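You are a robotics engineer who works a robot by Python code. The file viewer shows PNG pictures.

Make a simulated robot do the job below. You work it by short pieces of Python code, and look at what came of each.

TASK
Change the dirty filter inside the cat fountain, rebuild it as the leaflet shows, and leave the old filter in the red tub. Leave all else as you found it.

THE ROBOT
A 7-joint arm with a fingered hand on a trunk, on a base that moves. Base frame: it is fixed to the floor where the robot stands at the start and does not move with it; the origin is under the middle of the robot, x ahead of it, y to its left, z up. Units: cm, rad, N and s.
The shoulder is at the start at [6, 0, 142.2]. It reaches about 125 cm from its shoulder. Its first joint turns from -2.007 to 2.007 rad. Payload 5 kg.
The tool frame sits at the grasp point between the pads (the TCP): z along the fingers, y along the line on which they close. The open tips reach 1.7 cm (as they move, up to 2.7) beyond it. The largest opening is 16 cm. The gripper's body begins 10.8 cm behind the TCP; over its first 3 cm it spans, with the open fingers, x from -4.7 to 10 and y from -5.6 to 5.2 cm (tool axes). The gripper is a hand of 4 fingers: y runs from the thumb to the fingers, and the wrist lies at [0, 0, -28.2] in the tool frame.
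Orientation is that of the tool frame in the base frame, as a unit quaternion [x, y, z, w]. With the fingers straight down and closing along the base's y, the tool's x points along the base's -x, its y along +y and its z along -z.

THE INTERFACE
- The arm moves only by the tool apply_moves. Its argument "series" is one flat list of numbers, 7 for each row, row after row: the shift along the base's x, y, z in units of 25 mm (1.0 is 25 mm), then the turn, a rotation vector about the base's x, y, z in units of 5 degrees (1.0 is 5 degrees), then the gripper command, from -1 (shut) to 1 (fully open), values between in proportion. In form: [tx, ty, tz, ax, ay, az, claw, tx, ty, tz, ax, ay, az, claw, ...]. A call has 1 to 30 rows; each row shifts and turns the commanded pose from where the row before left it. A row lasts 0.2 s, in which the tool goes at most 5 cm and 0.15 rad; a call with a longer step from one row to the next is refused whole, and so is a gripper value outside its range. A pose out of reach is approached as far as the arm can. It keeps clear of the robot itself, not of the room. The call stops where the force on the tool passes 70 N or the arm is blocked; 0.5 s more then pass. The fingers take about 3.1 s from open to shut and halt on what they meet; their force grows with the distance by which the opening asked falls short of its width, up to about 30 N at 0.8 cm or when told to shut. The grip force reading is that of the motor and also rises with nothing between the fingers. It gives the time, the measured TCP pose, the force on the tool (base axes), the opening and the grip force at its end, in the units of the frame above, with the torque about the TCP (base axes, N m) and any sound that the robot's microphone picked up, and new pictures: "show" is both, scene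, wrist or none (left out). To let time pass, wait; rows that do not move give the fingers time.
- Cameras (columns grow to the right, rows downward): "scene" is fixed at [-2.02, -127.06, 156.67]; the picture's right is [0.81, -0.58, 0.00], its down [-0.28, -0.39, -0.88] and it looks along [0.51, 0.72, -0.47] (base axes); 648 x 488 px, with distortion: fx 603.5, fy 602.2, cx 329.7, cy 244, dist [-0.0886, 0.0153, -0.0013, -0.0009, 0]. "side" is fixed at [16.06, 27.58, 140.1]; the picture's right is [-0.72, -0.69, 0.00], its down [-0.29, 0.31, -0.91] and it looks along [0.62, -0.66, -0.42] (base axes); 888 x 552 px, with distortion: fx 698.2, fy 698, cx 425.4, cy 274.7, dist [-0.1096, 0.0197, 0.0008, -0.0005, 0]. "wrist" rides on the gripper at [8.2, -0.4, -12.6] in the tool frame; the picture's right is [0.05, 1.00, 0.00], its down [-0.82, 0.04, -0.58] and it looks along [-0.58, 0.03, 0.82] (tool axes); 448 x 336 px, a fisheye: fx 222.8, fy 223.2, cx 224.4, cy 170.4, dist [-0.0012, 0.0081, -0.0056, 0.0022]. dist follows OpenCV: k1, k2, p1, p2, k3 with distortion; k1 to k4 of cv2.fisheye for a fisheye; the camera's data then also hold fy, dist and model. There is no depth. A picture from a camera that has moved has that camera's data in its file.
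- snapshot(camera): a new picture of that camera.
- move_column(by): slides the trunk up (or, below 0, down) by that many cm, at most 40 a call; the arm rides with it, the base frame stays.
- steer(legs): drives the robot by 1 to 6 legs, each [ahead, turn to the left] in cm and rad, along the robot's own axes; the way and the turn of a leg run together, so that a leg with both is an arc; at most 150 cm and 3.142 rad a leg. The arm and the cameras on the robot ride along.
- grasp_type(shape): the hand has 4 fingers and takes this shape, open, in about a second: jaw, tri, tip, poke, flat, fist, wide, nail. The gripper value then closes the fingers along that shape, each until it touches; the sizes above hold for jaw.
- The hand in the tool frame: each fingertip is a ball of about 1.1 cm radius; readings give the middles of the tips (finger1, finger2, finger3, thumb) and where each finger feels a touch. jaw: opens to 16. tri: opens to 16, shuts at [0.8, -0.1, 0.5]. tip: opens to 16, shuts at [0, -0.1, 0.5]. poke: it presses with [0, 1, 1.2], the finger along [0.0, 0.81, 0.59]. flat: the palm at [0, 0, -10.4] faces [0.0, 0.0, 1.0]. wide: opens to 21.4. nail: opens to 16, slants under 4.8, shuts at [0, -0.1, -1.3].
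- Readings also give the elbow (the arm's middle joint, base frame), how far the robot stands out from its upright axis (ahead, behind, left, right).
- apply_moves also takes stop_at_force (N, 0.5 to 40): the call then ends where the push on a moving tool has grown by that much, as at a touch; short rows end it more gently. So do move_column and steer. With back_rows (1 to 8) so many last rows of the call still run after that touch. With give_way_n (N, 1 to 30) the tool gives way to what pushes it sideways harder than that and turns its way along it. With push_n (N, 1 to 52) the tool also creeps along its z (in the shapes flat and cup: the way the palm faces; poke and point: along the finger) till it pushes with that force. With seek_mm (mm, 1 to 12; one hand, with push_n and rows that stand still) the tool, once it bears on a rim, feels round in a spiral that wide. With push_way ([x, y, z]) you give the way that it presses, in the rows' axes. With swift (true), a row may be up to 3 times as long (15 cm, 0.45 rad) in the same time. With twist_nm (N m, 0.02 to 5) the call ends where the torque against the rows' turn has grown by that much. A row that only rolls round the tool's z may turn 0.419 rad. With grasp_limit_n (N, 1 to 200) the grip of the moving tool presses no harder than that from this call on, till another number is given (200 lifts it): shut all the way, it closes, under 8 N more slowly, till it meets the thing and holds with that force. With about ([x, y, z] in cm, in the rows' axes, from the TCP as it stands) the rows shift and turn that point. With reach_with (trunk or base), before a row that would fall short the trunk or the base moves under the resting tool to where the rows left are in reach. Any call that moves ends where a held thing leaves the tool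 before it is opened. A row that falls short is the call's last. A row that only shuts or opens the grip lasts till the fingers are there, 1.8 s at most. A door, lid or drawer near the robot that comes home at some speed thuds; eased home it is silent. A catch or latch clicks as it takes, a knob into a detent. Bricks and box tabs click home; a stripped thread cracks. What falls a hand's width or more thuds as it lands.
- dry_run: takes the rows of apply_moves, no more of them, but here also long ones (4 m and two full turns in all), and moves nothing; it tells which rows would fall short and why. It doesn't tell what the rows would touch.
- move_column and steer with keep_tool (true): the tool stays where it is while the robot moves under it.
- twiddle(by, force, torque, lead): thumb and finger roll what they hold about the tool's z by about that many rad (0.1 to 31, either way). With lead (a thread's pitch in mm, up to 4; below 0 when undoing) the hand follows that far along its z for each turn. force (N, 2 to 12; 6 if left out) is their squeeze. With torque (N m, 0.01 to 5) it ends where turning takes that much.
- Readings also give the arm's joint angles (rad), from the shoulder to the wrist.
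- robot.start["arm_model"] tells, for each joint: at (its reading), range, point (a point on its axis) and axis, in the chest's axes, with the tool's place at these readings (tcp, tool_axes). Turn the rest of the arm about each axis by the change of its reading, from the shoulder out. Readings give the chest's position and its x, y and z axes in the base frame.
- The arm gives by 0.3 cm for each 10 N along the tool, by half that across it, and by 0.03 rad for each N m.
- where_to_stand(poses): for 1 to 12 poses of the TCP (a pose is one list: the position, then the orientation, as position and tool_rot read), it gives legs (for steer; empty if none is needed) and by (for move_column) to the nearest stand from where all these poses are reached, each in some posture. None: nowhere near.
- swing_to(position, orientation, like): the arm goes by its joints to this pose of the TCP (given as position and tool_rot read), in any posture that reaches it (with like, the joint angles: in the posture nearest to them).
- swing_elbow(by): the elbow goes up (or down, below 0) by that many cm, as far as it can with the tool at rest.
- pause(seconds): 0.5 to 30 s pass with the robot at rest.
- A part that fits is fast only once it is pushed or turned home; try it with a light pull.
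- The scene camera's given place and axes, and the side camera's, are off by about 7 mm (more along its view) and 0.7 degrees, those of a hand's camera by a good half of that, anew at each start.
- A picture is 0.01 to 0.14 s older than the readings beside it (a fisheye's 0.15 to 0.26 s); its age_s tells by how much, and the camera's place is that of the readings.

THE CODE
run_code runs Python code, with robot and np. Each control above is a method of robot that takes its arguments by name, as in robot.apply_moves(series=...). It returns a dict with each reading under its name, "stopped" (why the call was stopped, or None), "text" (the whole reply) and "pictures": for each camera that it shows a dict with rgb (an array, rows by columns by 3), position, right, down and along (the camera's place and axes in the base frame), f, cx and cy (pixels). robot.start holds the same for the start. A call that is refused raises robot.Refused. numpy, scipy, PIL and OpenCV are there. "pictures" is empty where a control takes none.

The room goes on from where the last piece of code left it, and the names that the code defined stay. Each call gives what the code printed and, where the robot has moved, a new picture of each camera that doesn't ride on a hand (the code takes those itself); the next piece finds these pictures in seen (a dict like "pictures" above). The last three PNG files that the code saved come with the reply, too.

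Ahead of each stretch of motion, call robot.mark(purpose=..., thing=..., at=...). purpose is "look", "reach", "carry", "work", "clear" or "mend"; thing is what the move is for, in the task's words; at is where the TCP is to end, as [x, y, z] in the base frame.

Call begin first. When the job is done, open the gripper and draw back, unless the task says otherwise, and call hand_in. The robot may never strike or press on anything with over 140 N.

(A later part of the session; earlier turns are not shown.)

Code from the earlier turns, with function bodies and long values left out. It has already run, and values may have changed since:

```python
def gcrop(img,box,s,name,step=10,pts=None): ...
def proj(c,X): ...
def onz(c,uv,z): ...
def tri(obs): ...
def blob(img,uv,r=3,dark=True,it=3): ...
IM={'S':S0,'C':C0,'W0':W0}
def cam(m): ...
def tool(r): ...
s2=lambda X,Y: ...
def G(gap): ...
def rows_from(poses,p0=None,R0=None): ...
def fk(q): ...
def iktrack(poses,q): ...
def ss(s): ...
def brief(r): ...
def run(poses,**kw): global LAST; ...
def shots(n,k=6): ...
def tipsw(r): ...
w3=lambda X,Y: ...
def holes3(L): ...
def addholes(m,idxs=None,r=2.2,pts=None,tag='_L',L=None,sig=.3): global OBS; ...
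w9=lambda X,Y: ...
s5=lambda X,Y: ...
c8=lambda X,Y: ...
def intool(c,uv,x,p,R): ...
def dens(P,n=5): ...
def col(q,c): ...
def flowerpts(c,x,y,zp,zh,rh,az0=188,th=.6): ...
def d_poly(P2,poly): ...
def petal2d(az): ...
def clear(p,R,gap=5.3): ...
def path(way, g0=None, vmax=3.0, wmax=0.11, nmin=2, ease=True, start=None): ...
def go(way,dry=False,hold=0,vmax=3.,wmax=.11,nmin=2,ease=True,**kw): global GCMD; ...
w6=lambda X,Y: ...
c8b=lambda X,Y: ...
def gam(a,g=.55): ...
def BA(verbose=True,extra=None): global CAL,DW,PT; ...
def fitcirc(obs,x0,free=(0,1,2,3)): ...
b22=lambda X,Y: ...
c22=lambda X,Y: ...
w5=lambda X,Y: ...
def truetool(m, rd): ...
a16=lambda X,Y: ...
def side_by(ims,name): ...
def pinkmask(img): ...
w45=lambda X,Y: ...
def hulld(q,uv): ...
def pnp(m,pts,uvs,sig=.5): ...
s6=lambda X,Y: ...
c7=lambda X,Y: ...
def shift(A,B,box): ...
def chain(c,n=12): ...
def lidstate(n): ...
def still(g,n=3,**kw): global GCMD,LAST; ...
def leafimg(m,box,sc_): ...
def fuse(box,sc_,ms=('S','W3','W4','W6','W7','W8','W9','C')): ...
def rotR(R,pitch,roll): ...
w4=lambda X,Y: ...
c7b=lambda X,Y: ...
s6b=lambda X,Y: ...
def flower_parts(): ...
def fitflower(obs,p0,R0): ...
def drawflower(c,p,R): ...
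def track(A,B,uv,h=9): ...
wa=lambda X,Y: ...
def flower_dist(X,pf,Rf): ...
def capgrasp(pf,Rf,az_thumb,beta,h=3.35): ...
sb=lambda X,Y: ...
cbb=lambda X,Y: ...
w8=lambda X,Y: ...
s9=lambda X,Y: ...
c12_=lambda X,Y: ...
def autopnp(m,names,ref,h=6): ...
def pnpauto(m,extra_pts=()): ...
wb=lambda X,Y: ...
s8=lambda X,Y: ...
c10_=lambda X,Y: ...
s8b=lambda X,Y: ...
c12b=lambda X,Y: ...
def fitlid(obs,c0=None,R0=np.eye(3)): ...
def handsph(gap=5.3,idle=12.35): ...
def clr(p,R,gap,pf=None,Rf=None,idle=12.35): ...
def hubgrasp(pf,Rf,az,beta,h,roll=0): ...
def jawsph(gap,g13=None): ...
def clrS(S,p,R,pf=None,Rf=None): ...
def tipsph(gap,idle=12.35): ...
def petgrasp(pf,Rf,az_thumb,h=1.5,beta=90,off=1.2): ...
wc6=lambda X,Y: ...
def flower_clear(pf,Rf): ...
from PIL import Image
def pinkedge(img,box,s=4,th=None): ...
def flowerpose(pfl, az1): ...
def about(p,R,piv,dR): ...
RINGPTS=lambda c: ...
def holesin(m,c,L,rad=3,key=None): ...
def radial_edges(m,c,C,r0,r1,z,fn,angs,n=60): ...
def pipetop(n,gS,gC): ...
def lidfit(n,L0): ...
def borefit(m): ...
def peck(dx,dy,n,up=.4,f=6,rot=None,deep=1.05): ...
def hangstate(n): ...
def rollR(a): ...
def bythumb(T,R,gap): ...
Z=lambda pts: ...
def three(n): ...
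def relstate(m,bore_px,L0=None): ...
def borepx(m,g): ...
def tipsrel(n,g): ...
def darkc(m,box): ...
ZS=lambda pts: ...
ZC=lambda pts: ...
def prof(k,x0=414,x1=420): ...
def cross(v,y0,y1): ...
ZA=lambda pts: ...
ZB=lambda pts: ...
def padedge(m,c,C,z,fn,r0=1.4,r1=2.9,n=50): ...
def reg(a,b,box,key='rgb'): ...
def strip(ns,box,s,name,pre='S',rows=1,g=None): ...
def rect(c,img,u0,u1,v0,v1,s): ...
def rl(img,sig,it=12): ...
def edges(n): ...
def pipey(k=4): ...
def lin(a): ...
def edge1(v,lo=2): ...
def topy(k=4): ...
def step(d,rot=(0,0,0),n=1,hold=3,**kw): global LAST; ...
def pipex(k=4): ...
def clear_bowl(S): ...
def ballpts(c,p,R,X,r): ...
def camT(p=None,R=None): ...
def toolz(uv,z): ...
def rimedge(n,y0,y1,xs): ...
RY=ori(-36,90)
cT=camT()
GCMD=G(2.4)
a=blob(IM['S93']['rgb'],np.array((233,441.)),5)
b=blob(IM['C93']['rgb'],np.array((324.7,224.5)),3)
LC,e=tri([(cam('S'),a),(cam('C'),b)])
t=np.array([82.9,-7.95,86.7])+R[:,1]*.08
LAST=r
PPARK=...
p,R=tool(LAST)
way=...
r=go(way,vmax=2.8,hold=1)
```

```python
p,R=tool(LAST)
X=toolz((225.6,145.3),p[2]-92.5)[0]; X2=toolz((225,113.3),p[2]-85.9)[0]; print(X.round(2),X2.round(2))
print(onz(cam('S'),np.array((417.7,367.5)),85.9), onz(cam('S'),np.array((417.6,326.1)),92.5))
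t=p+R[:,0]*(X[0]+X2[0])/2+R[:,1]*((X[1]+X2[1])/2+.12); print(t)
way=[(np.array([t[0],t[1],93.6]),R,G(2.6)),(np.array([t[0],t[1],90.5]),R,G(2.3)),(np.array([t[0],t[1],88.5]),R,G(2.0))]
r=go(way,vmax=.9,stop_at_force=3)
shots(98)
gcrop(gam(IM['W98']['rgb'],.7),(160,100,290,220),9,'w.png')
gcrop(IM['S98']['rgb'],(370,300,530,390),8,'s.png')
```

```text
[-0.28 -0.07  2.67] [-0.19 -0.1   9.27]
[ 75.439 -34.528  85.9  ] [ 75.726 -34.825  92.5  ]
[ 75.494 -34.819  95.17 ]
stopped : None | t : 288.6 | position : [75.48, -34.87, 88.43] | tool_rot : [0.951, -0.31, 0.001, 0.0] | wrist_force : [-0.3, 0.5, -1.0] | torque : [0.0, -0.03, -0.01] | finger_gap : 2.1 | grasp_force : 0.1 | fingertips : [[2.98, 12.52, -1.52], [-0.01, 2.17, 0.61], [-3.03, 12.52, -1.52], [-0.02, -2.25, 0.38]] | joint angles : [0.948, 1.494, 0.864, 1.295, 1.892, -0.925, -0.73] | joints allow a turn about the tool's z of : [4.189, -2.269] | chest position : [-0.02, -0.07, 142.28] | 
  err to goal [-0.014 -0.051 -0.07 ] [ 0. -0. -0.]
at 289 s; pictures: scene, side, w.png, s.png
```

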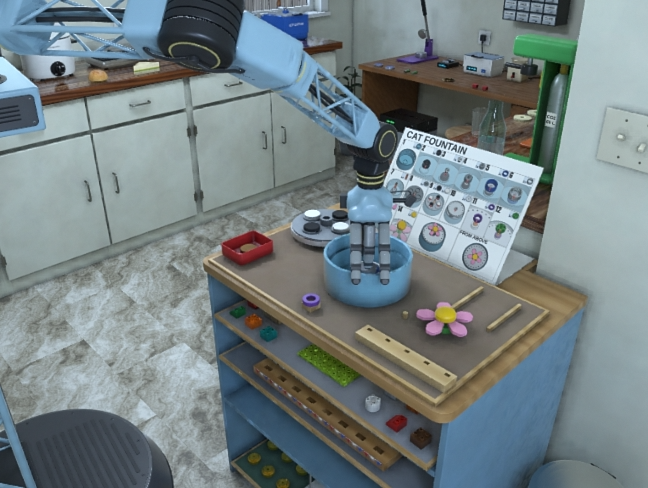

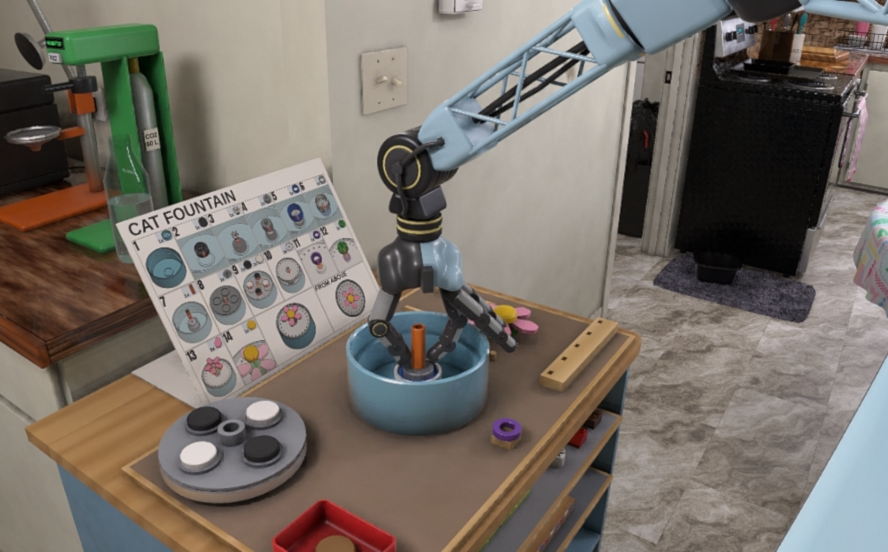

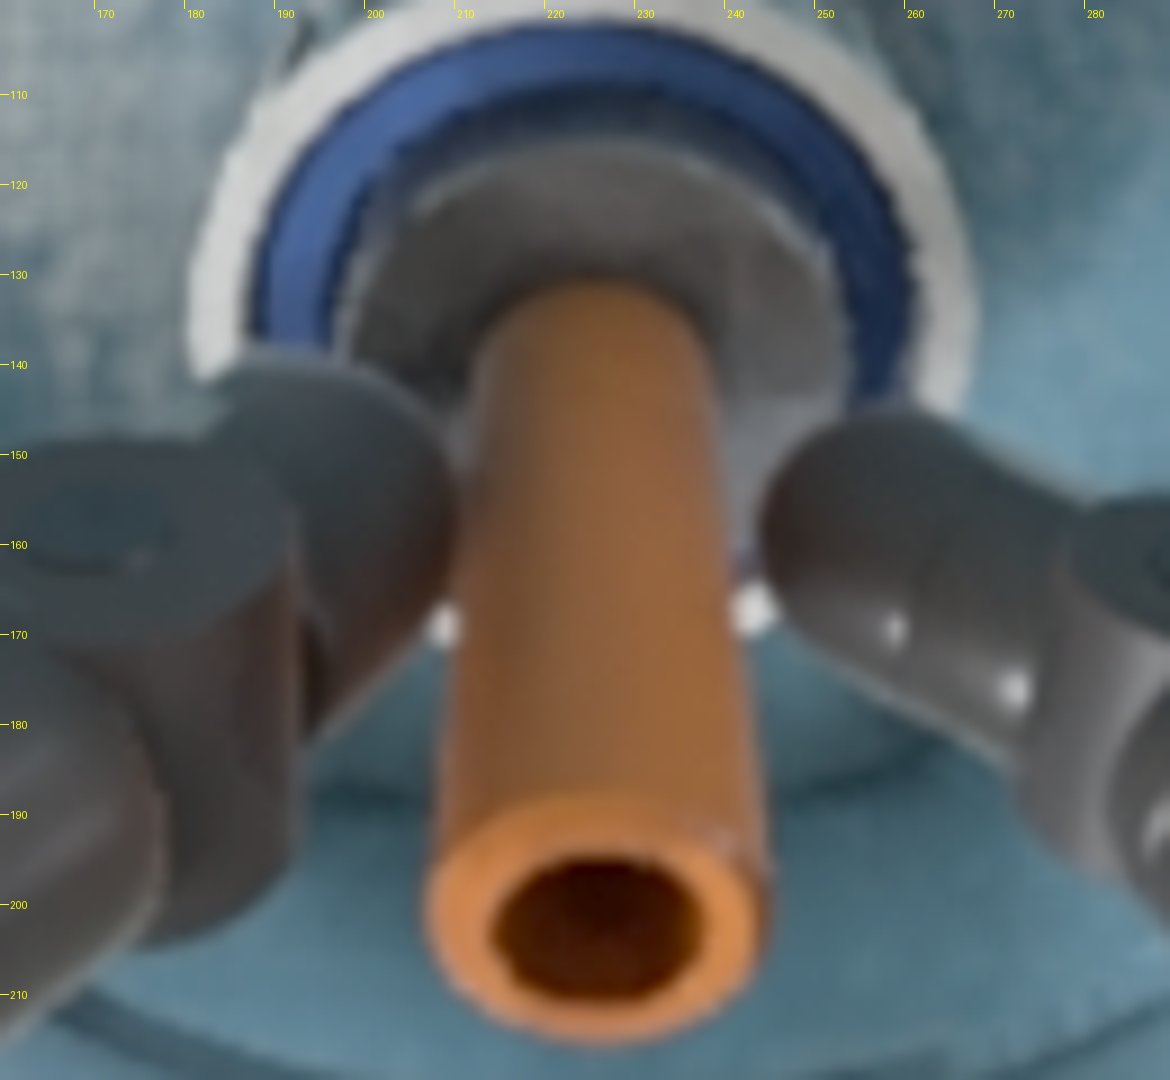

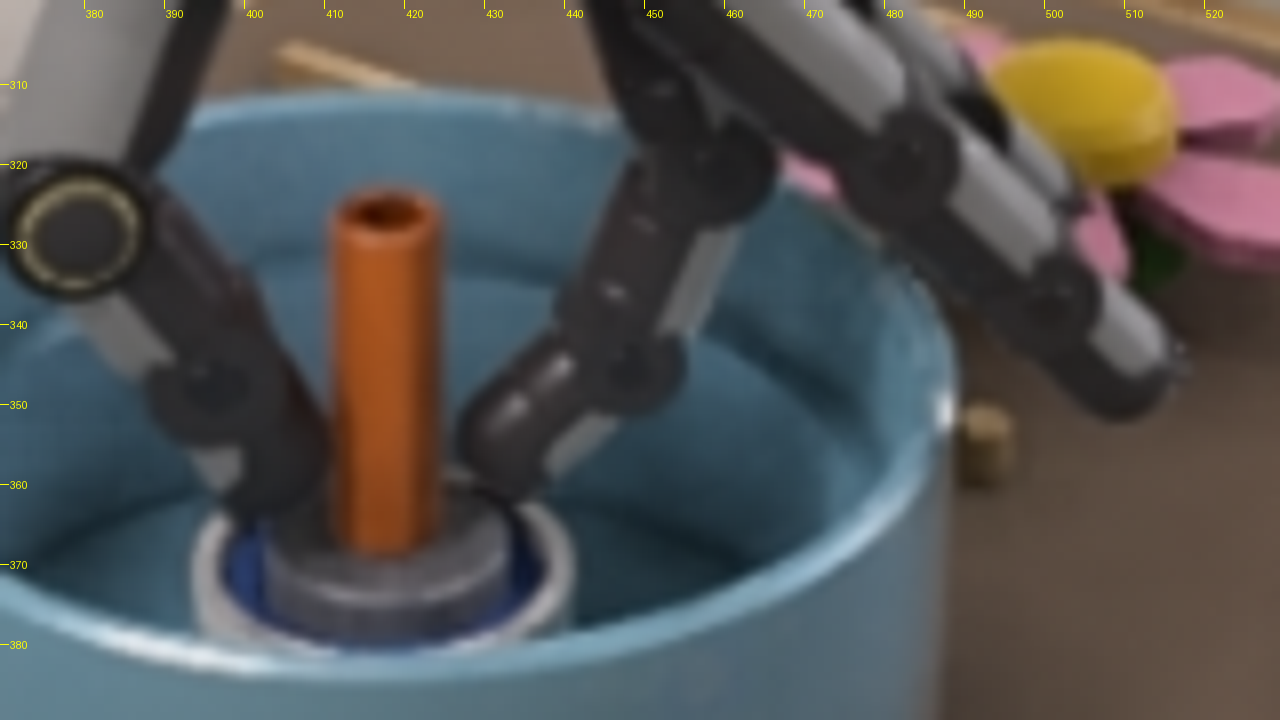

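```python
p,R=tool(LAST); d=R[:,1]*(-.1); GCMD=G(1.7)
rows=list((d+[0,0,-.2])/2.5)+[0,0,0,GCMD]+[0,0,-.12/2.5,0,0,0,GCMD]*9
r=robot.apply_moves(series=rows,stop_at_force=3,grasp_limit_n=1); LAST=r; brief(r)
if r['stopped']:
    r=robot.apply_moves(series=[0,0,0,0,0,0,GCMD]*7,push_n=12); LAST=r; brief(r)
shots(99)
gcrop(gam(IM['W99']['rgb'],.7),(160,100,290,220),9,'w.png')
gcrop(IM['S99']['rgb'],(370,300,530,390),8,'s.png'); print(topy())
```

```text
stopped : stopped in row 8: the force on the tool changed by as much as was asked; the commanded pose now lies on the row's line, as far along as the tool got | t : 290.7 | position : [75.43, -34.75, 88.02] | tool_rot : [0.951, -0.31, 0.001, 0.0] | wrist_force : [-1.0, 1.0, 2.8] | torque : [-0.04, 0.01, 0.0] | finger_gap : 1.59 | grasp_force : 0.0 | fingertips : [[2.98, 12.52, -1.52], [-0.02, 1.97, 0.65], [-3.03, 12.29, -1.35], [0.0, -2.04, 0.37]] | touch : [None, [0.06, 1.39, 1.35], None, [0.03, -0.91, 0.32]] | joint angles : [0.942, 1.503, 0.86, 1.285, 1.888, -0.922, -0.731] | joints allow a turn about the tool's z of : [4.189, -2.269] | chest position : [-0.04, -0.05, 142.28] | stopped in row 8 : the force on the tool changed by as much as was asked; the commanded pose now lies on the row's line, as far along as the tool got | 
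stopped : None | t : 292.3 | position : [75.57, -34.89, 87.74] | tool_rot : [0.95, -0.311, -0.001, 0.003] | wrist_force : [-1.3, 0.4, 11.5] | mean force : [-1.05, 0.43, 10.03] | torque : [-0.14, 0.11, 0.0] | finger_gap : 1.81 | grasp_force : 0.3 | fingertips : [[2.98, 12.52, -1.52], [0.03, 1.88, 0.52], [-3.03, 12.29, -1.35], [0.0, -2.04, 0.37]] | touch : [None, [0.03, 1.57, 1.67], None, [0.08, -1.11, 0.38]] | joint angles : [0.939, 1.504, 0.859, 1.279, 1.887, -0.923, -0.73] | joints allow a turn about the tool's z of : [4.189, -2.269] | chest position : [-0.03, 0.02, 142.39] | heard : snap | 
323.08
at 292 s; pictures: scene, side, w.png, s.png
```

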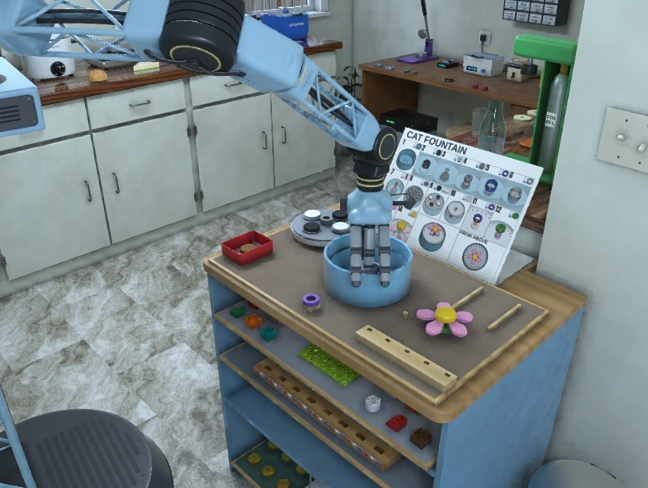

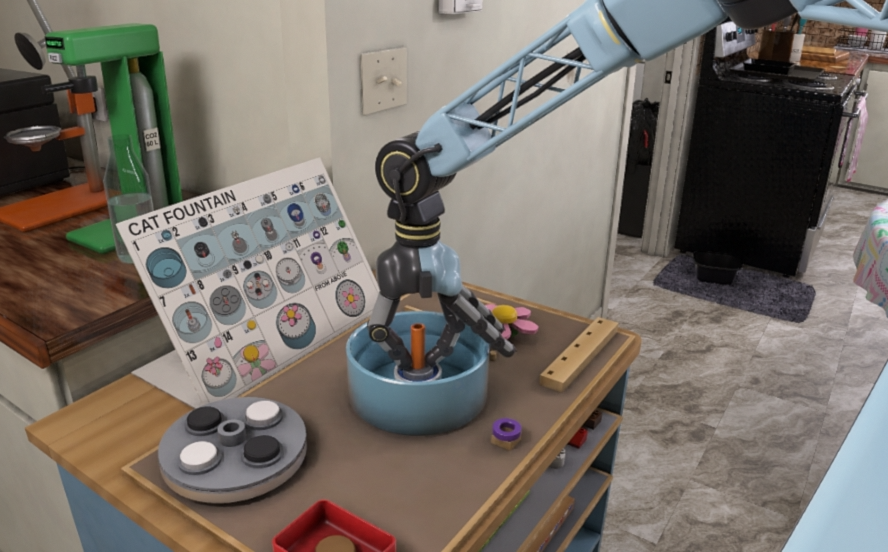

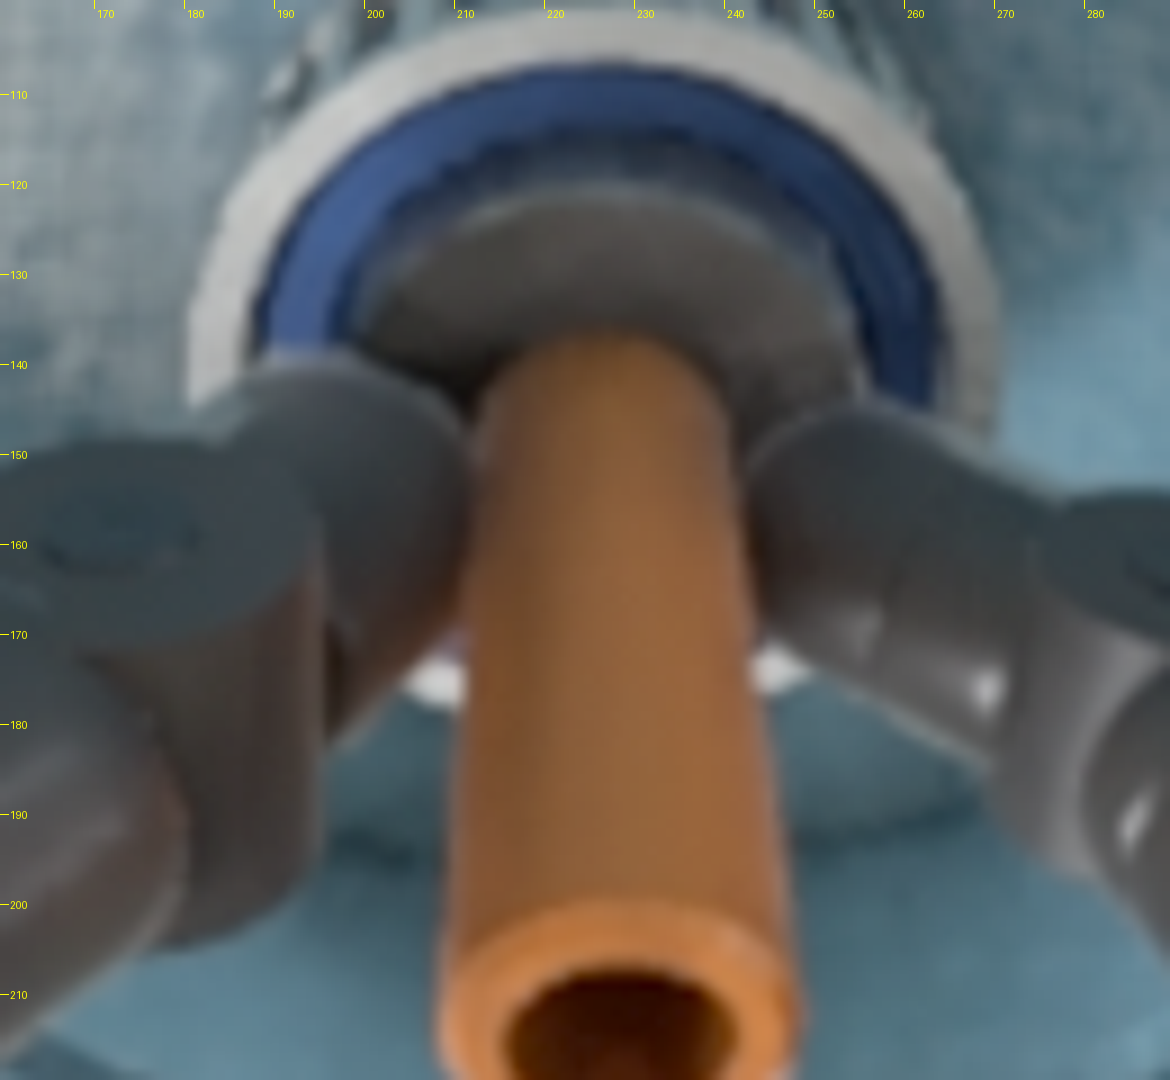

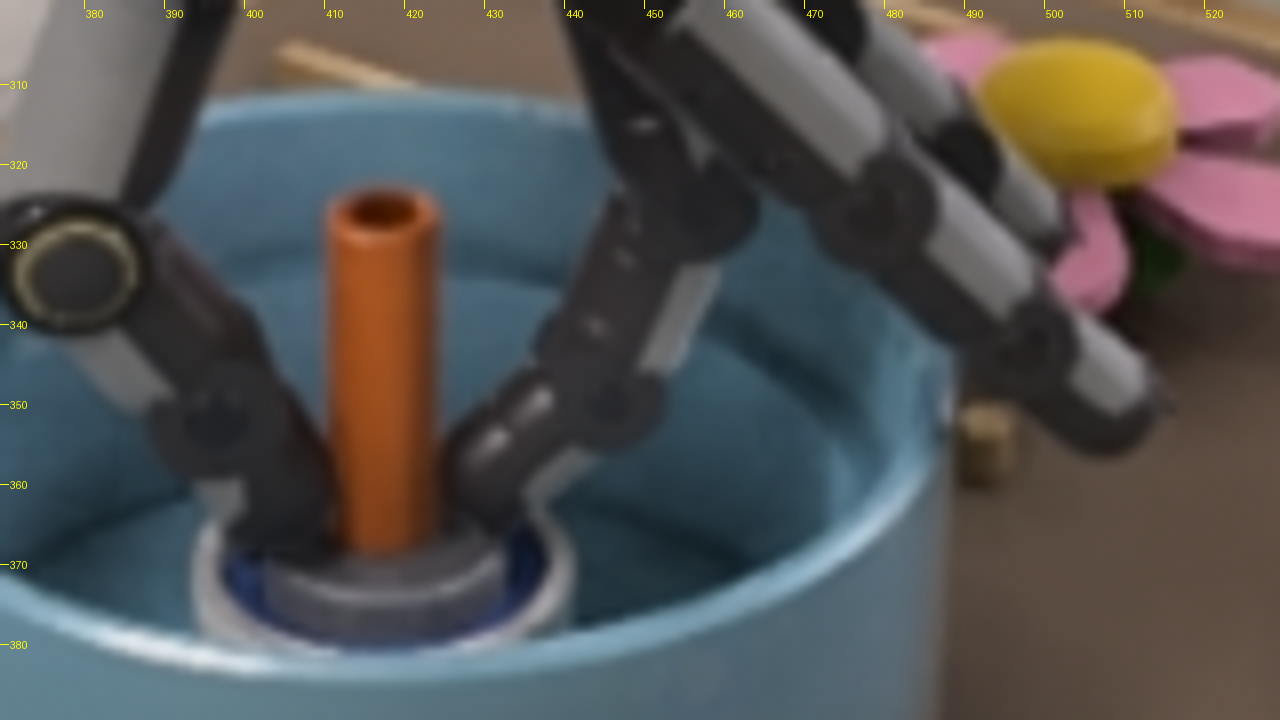

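```python
p,R=tool(LAST)
robot.mark(purpose='work',thing='pipe (light test pull)',at=[75.5,-34.85,92.0])
rows=[0,0,.7/2.5,0,0,0,G(1.9),0,0,.7/2.5,0,0,0,G(2.4)]+[0,0,1.0/2.5,0,0,0,G(2.5)]*3+[0,0,.4/2.5,0,0,0,G(2.5)]
r=robot.apply_moves(series=rows,grasp_limit_n=5); LAST=r; GCMD=G(2.5); brief(r)
shots(100); p,R=tool(LAST)
b=blob(IM['W100']['rgb'],np.array((227,170.)),8); X=toolz(b,p[2]-92.45)[0]; print(b,X.round(2),topy(8),pipex(8))
gcrop(gam(IM['W100']['rgb'],.7),(170,100,280,200),9,'w.png',pts=[tuple(b)])
```

```text
stopped : None | t : 293.9 | position : [75.56, -34.77, 92.1] | tool_rot : [0.951, -0.31, 0.0, 0.0] | wrist_force : [-0.5, 0.5, 0.7] | torque : [-0.01, 0.0, 0.02] | finger_gap : 2.47 | grasp_force : 0.0 | fingertips : [[2.98, 12.52, -1.52], [0.02, 2.3, 0.75], [-3.03, 12.29, -1.35], [-0.04, -2.56, 0.39]] | joint angles : [0.962, 1.445, 0.885, 1.333, 1.909, -0.949, -0.723] | joints allow a turn about the tool's z of : [4.189, -2.269] | chest position : [-0.0, 0.02, 142.24] | 
[226.998 164.931] [-0.04 -0.02 -0.35] 322.95 410.87
at 294 s; pictures: scene, side, w.png
```

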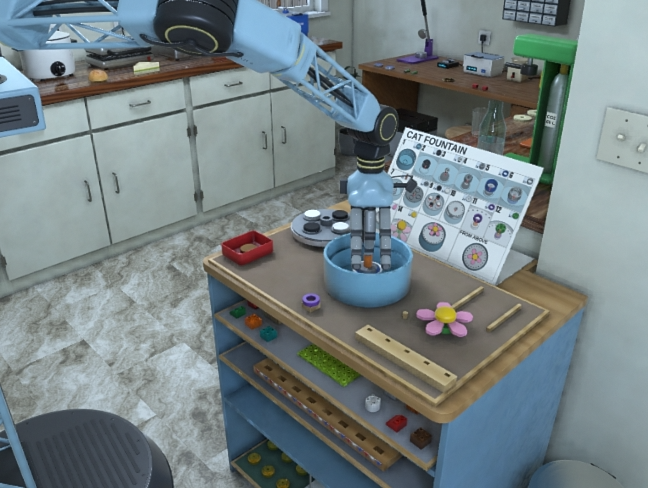

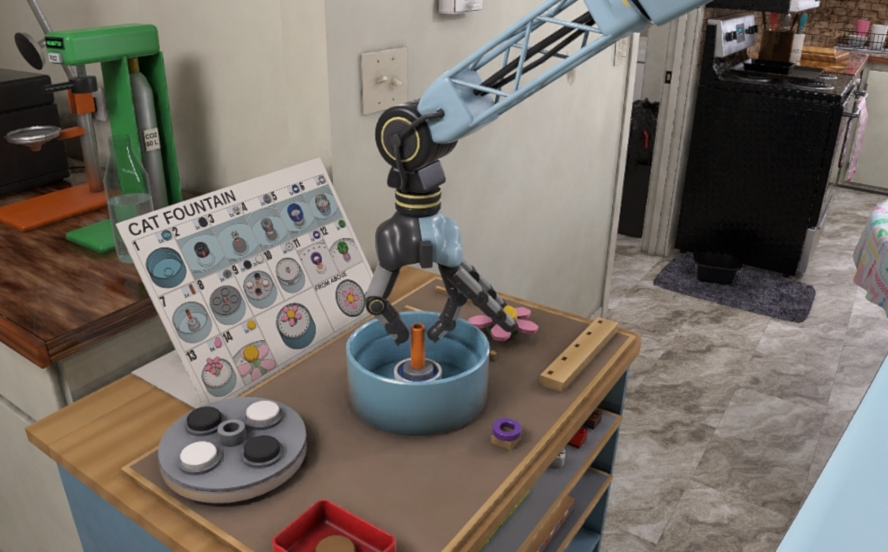

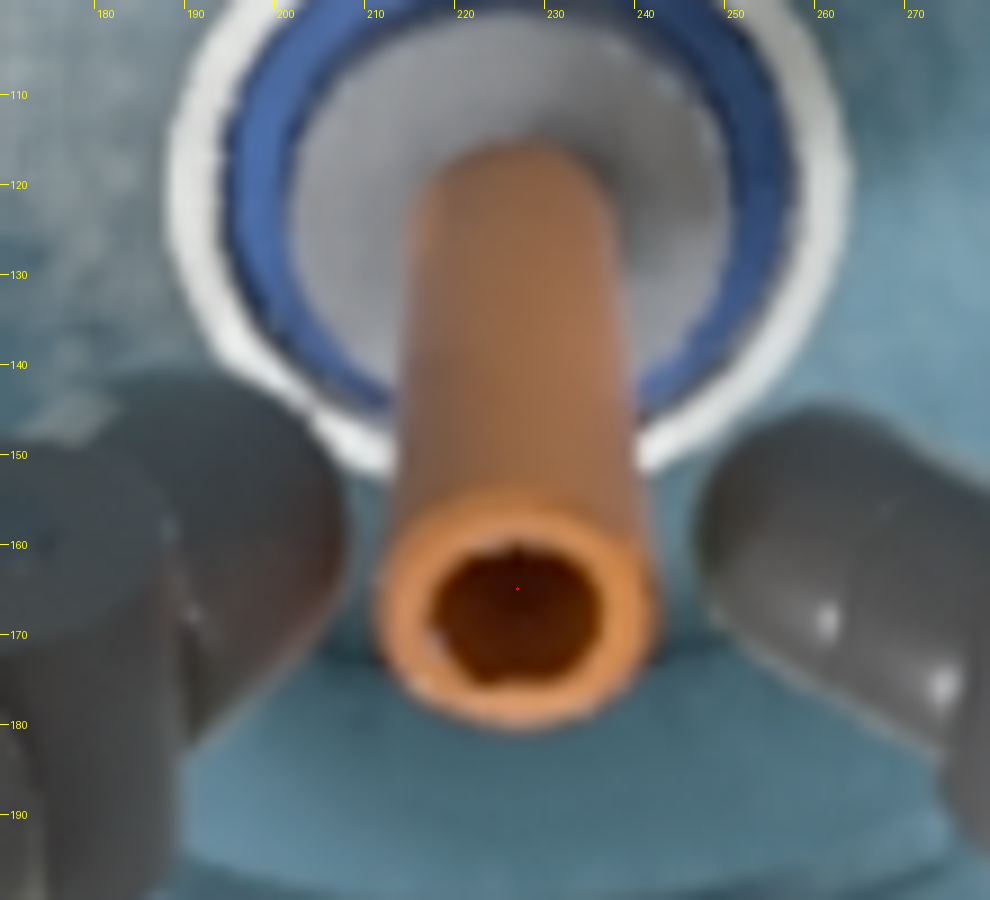

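```python
r=robot.apply_moves(series=[0,0,0,0,0,0,G(1.0)]*3,grasp_limit_n=4); LAST=r; GCMD=G(1.0); brief(r); print(topy(6))
for i in range(4):
    r=step((0,0,.09 if i==0 else .06)); t=topy(6); print('   ',t,pipex())
    if r.get('heard') or r['mean force'][2]<-1.7 or t<322.3: break
```

```text
stopped : None | t : 295.4 | position : [75.58, -34.82, 92.12] | tool_rot : [0.951, -0.31, 0.0, 0.0] | wrist_force : [-0.2, 0.1, -0.4] | mean force : [-0.42, -0.21, -0.08] | torque : [0.01, 0.0, 0.03] | finger_gap : 1.74 | grasp_force : 4.7 | fingertips : [[3.02, 11.01, -0.39], [0.13, 1.78, 0.64], [-2.95, 11.21, -0.44], [0.01, -2.24, 0.48]] | touch : [None, [0.12, 0.89, 0.68], None, [0.23, -1.12, 0.41]] | joint angles : [0.962, 1.445, 0.885, 1.332, 1.909, -0.951, -0.724] | joints allow a turn about the tool's z of : [4.189, -2.269] | chest position : [0.01, 0.02, 142.24] | 
322.87
296.3 [75.57, -34.92, 92.03] F [-0.59, 0.16, -1.31] T [0.04, 0.03, -0.02] 4.3 [False, True, False, True] heard None None
    322.88 410.88
297.2 [75.57, -34.93, 92.05] F [-0.55, 0.44, -2.1] T [-0.01, 0.03, 0.02] 4.1 [False, True, False, True] heard None None
    322.88 410.86
at 297 s; pictures: scene, side
```

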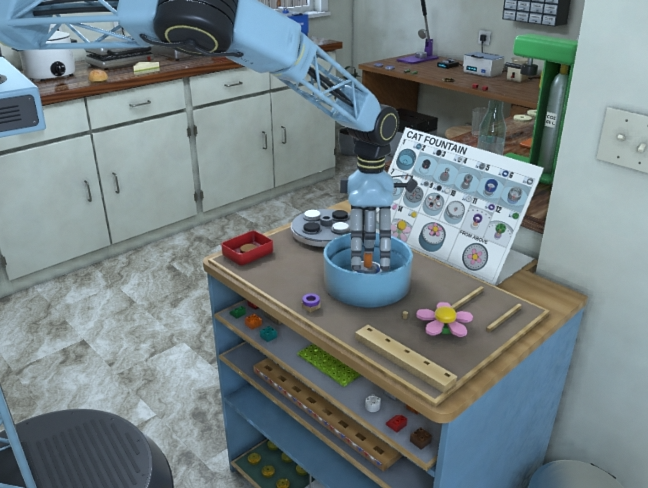

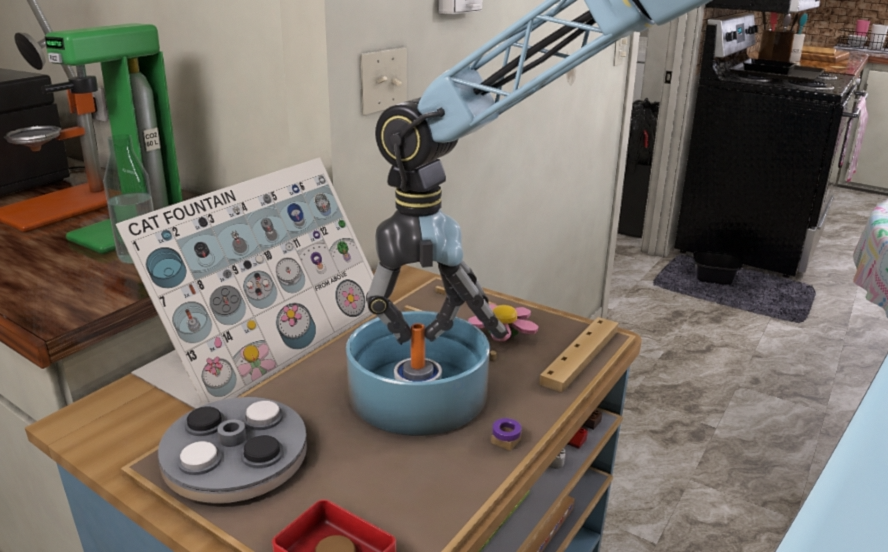

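```python
robot.mark(purpose='clear',thing='pipe',at=[75.6,-34.8,95.5])
r=robot.apply_moves(series=[0,0,-.12/2.5,0,0,0,GCMD,0,0,0,0,0,0,G(2.8)]); LAST=r; GCMD=G(2.8); brief(r)
p,R=tool(LAST)
robot.mark(purpose='reach',thing='filter tray',at=PPARK.tolist())
way=[(p+[0,0,2.9],RY,G(3.2)),(np.array([77.2,-29.0,96.5]),RY,G(4.0)),(np.array([81.8,-12.5,93.5]),RY,G(4.3)),(PPARK+[0,-.2,4.2],RY,G(4.3)),(PPARK+[0,0,1.9],RY,G(4.3))]
r=go(way,vmax=2.6,hold=1)
shots(101); p,R=tool(LAST)
pts=[tuple(q) for q in proj(cT,[(1.72*np.cos(t),-.12+1.72*np.sin(t),.08+p[2]-PPARK[2]) for t in np.linspace(0,6.28,30)])]
gcrop(gam(IM['W101']['rgb'],.7),(160,90,290,200),9,'w.png',pts=pts)
```

```text
stopped : None | t : 298.9 | position : [75.49, -34.75, 92.15] | tool_rot : [0.951, -0.31, 0.0, 0.0] | wrist_force : [-0.1, 0.2, 0.2] | torque : [0.0, -0.03, 0.02] | finger_gap : 2.66 | grasp_force : 0.1 | fingertips : [[2.97, 11.78, -0.88], [-0.04, 2.42, 0.73], [-3.0, 12.22, -1.14], [0.01, -2.74, 0.44]] | joint angles : [0.963, 1.443, 0.885, 1.333, 1.911, -0.953, -0.726] | joints allow a turn about the tool's z of : [4.189, -2.269] | chest position : [0.02, 0.02, 142.24] | 
stopped : None | t : 302.9 | position : [82.84, -8.01, 87.84] | tool_rot : [0.952, -0.306, -0.001, 0.001] | wrist_force : [0.7, -0.1, 0.4] | torque : [0.01, -0.01, 0.01] | finger_gap : 4.02 | grasp_force : 0.0 | fingertips : [[2.96, 12.34, -1.35], [0.03, 3.22, 0.64], [-3.01, 12.14, -1.33], [-0.05, -3.4, 0.45]] | joint angles : [0.595, 1.506, 0.871, 1.304, 1.866, -0.923, -0.363] | joints allow a turn about the tool's z of : [3.84, -2.618] | chest position : [-0.01, 0.03, 142.25] | 
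  err to goal [ 0.01 -0.07  0.09] [-0.074  0.144  0.362]
at 303 s; pictures: scene, side, w.png
```

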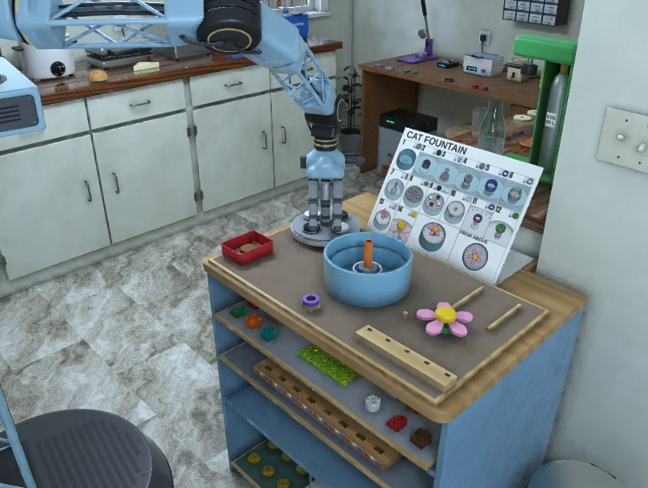

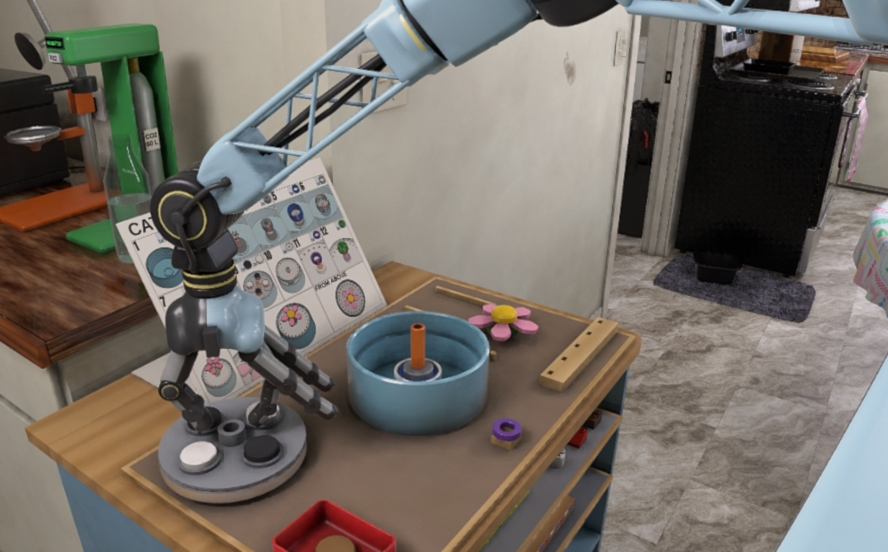

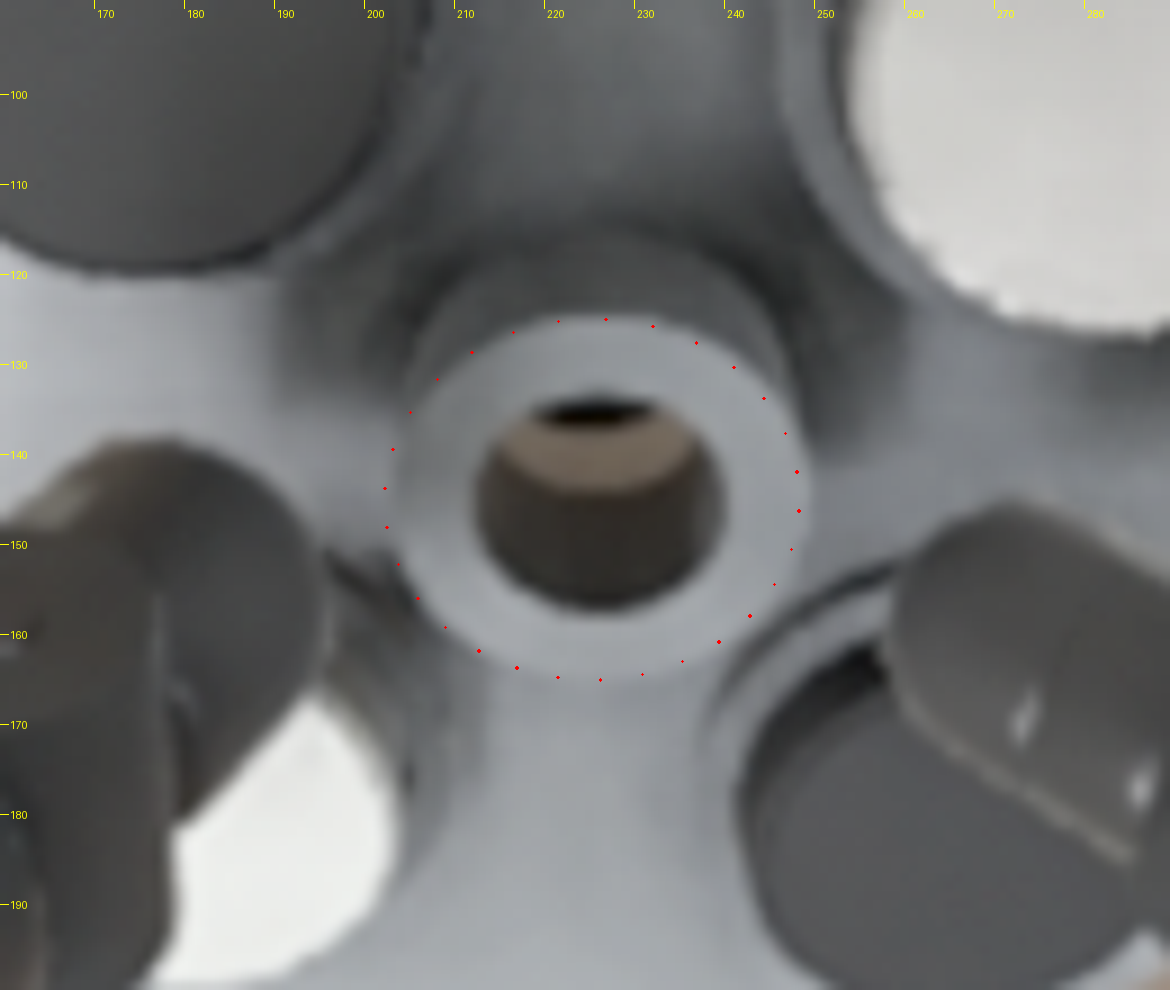

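```python
p,R=tool(LAST)
r=robot.apply_moves(series=sum([[0,0,-d/2.5,0,0,0,GCMD] for d in (.4,.5,.45,.3,.15,.1,.05)],[]),stop_at_force=2); LAST=r; brief(r)
r=robot.apply_moves(series=[0,0,0,0,0,0,G(2.4)]*3,grasp_limit_n=3.2); LAST=r; GCMD=G(2.4); brief(r)
shots(102)
robot.mark(purpose='carry',thing='filter tray',at=[75.45,-34.85,88.7])
r=robot.apply_moves(series=sum([[0,0,d/2.5,0,0,0,GCMD] for d in (.15,.35,.6,.9)],[])); LAST=r; brief(r)
shots(103)
ims=[gcrop(gam(IM['W%d'%n]['rgb'],.7),(160,100,290,230),5,None) for n in (93,103)]
o=Image.new('RGB',(1300,650)); o.paste(ims[0],(0,0)); o.paste(ims[1],(650,0)); o.save('w.png')
```

```text
stopped : stopped in row 7: the force on the tool changed by as much as was asked; the commanded pose now lies on the row's line, as far along as the tool got | t : 304.9 | position : [82.93, -7.85, 85.85] | tool_rot : [0.952, -0.306, -0.001, 0.001] | wrist_force : [0.7, 0.6, 0.3] | torque : [-0.03, -0.01, 0.01] | finger_gap : 4.24 | grasp_force : 0.1 | fingertips : [[2.96, 12.34, -1.35], [-0.02, 3.15, 0.61], [-3.01, 12.14, -1.33], [-0.05, -3.4, 0.45]] | touch : [None, None, None, [-0.13, -3.76, 1.91]] | joint angles : [0.585, 1.534, 0.862, 1.276, 1.857, -0.911, -0.368] | joints allow a turn about the tool's z of : [3.84, -2.618] | chest position : [0.02, 0.04, 142.24] | stopped in row 7 : the force on the tool changed by as much as was asked; the commanded pose now lies on the row's line, as far along as the tool got | 
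stopped : None | t : 306.4 | position : [82.93, -7.85, 85.84] | tool_rot : [0.952, -0.306, 0.0, 0.0] | wrist_force : [-0.2, -0.1, 0.1] | mean force : [-0.25, 0.21, 0.39] | torque : [0.01, -0.01, -0.03] | finger_gap : 3.0 | grasp_force : 3.1 | fingertips : [[2.95, 11.18, -0.41], [0.01, 2.59, 0.66], [-3.02, 11.25, -0.56], [0.01, -2.84, 0.34]] | touch : [None, [0.22, 1.65, 0.64], None, [0.11, -2.1, 0.7]] | joint angles : [0.585, 1.534, 0.862, 1.276, 1.857, -0.911, -0.368] | joints allow a turn about the tool's z of : [3.84, -2.618] | chest position : [0.02, 0.03, 142.24] | 
stopped : None | t : 307.9 | position : [82.96, -8.03, 87.97] | tool_rot : [0.952, -0.306, 0.0, 0.0] | wrist_force : [0.6, 0.0, -2.2] | torque : [0.01, -0.01, 0.05] | finger_gap : 2.99 | grasp_force : 3.4 | fingertips : [[3.03, 11.43, -0.65], [0.01, 2.59, 0.66], [-2.97, 11.46, -0.54], [0.01, -2.84, 0.34]] | touch : [None, [0.23, 1.72, 0.61], None, [0.23, -1.69, 0.41]] | joint angles : [0.595, 1.504, 0.873, 1.304, 1.866, -0.923, -0.363] | joints allow a turn about the tool's z of : [3.84, -2.618] | chest position : [0.04, 0.03, 142.24] |
at 308 s; pictures: scene, side, w.png
```

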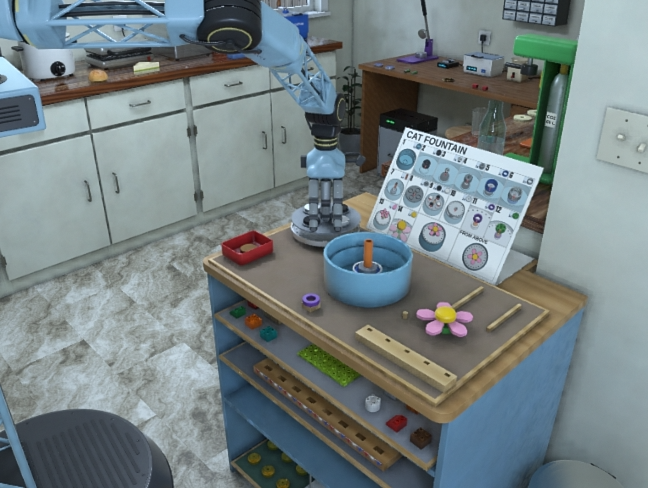

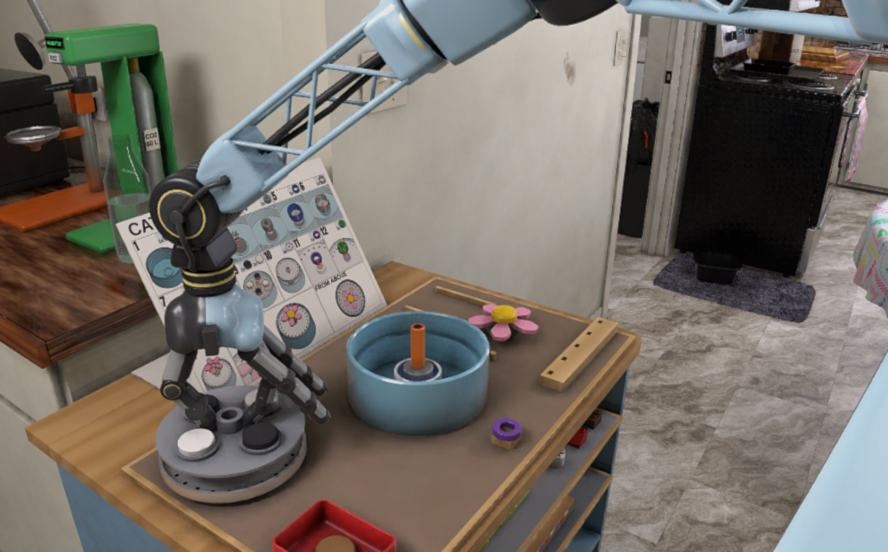

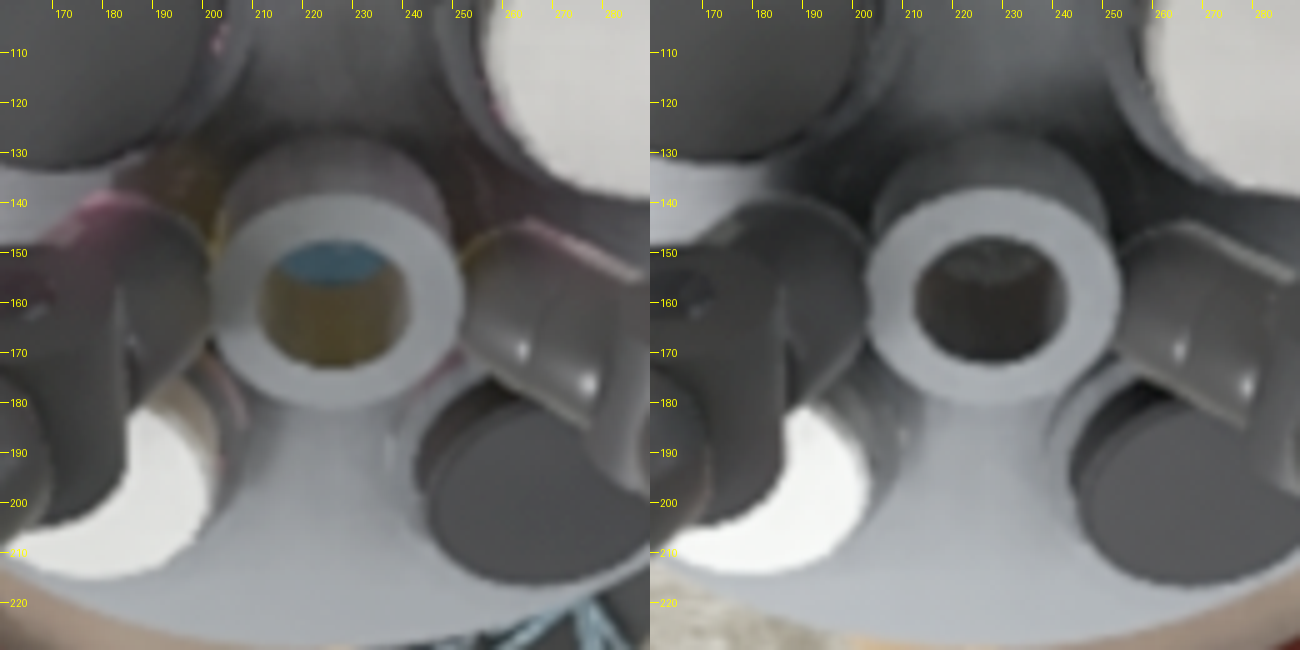

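```python
p,R=tool(LAST); t=np.array([75.47,-34.69,95.0])
way=[(np.array([82.4,-10.5,92.5]),RY,GCMD),(np.array([80.0,-19.0,96.8]),RY,GCMD),(np.array([76.3,-31.8,97.2]),RY,GCMD),(t+[0,0,1.0],RY,GCMD),(t,RY,GCMD)]
ps=path(way,vmax=2.); print([np.round(q[0],1).tolist() for q in ps])
r=go(way,vmax=2.,hold=2)
shots(104,10)
gcrop(gam(IM['W104']['rgb'],.6),(200,132,256,184),20,'w.png',step=5)
strip([93,104],(385,290,455,385),9,'s.png')
```

```text
[[82.9, -8.4, 88.9], [82.8, -8.8, 89.9], [82.7, -9.4, 91.1], [82.5, -10.2, 92.2], [82.2, -11.2, 93.1], [81.9, -12.4, 94.1], [81.5, -14.0, 95.1], [81.0, -15.7, 95.9], [80.4, -17.5, 96.6], [79.9, -19.3, 96.8], [79.4, -21.1, 96.9], [78.9, -22.9, 97.0], [78.3, -24.8, 97.1], [77.8, -26.6, 97.1], [77.3, -28.3, 97.2], [76.8, -30.0, 97.2], [76.4, -31.4, 97.2], [76.0, -32.9, 97.1], [75.6, -34.3, 96.5], [75.5, -34.7, 95.9], [75.5, -34.7, 95.0]]
stopped : None | t : 312.7 | position : [75.42, -34.6, 95.0] | tool_rot : [0.951, -0.31, 0.0, -0.002] | wrist_force : [0.3, 0.3, -1.5] | mean force : [0.14, -0.55, -1.77] | torque : [0.02, -0.02, -0.03] | finger_gap : 2.99 | grasp_force : 3.0 | fingertips : [[3.03, 11.43, -0.65], [0.01, 2.59, 0.66], [-2.96, 11.03, -0.36], [0.01, -2.84, 0.34]] | touch : [None, [0.25, 1.66, 0.61], None, [0.18, -1.76, 0.42]] | joint angles : [0.977, 1.403, 0.902, 1.368, 1.927, -0.967, -0.717] | joints allow a turn about the tool's z of : [4.189, -2.269] | chest position : [0.01, 0.02, 142.24] | 
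  err to goal [-0.05  0.09  0.  ] [ 0.218 -0.071 -0.109]
at 313 s; pictures: scene, side, w.png, s.png
```

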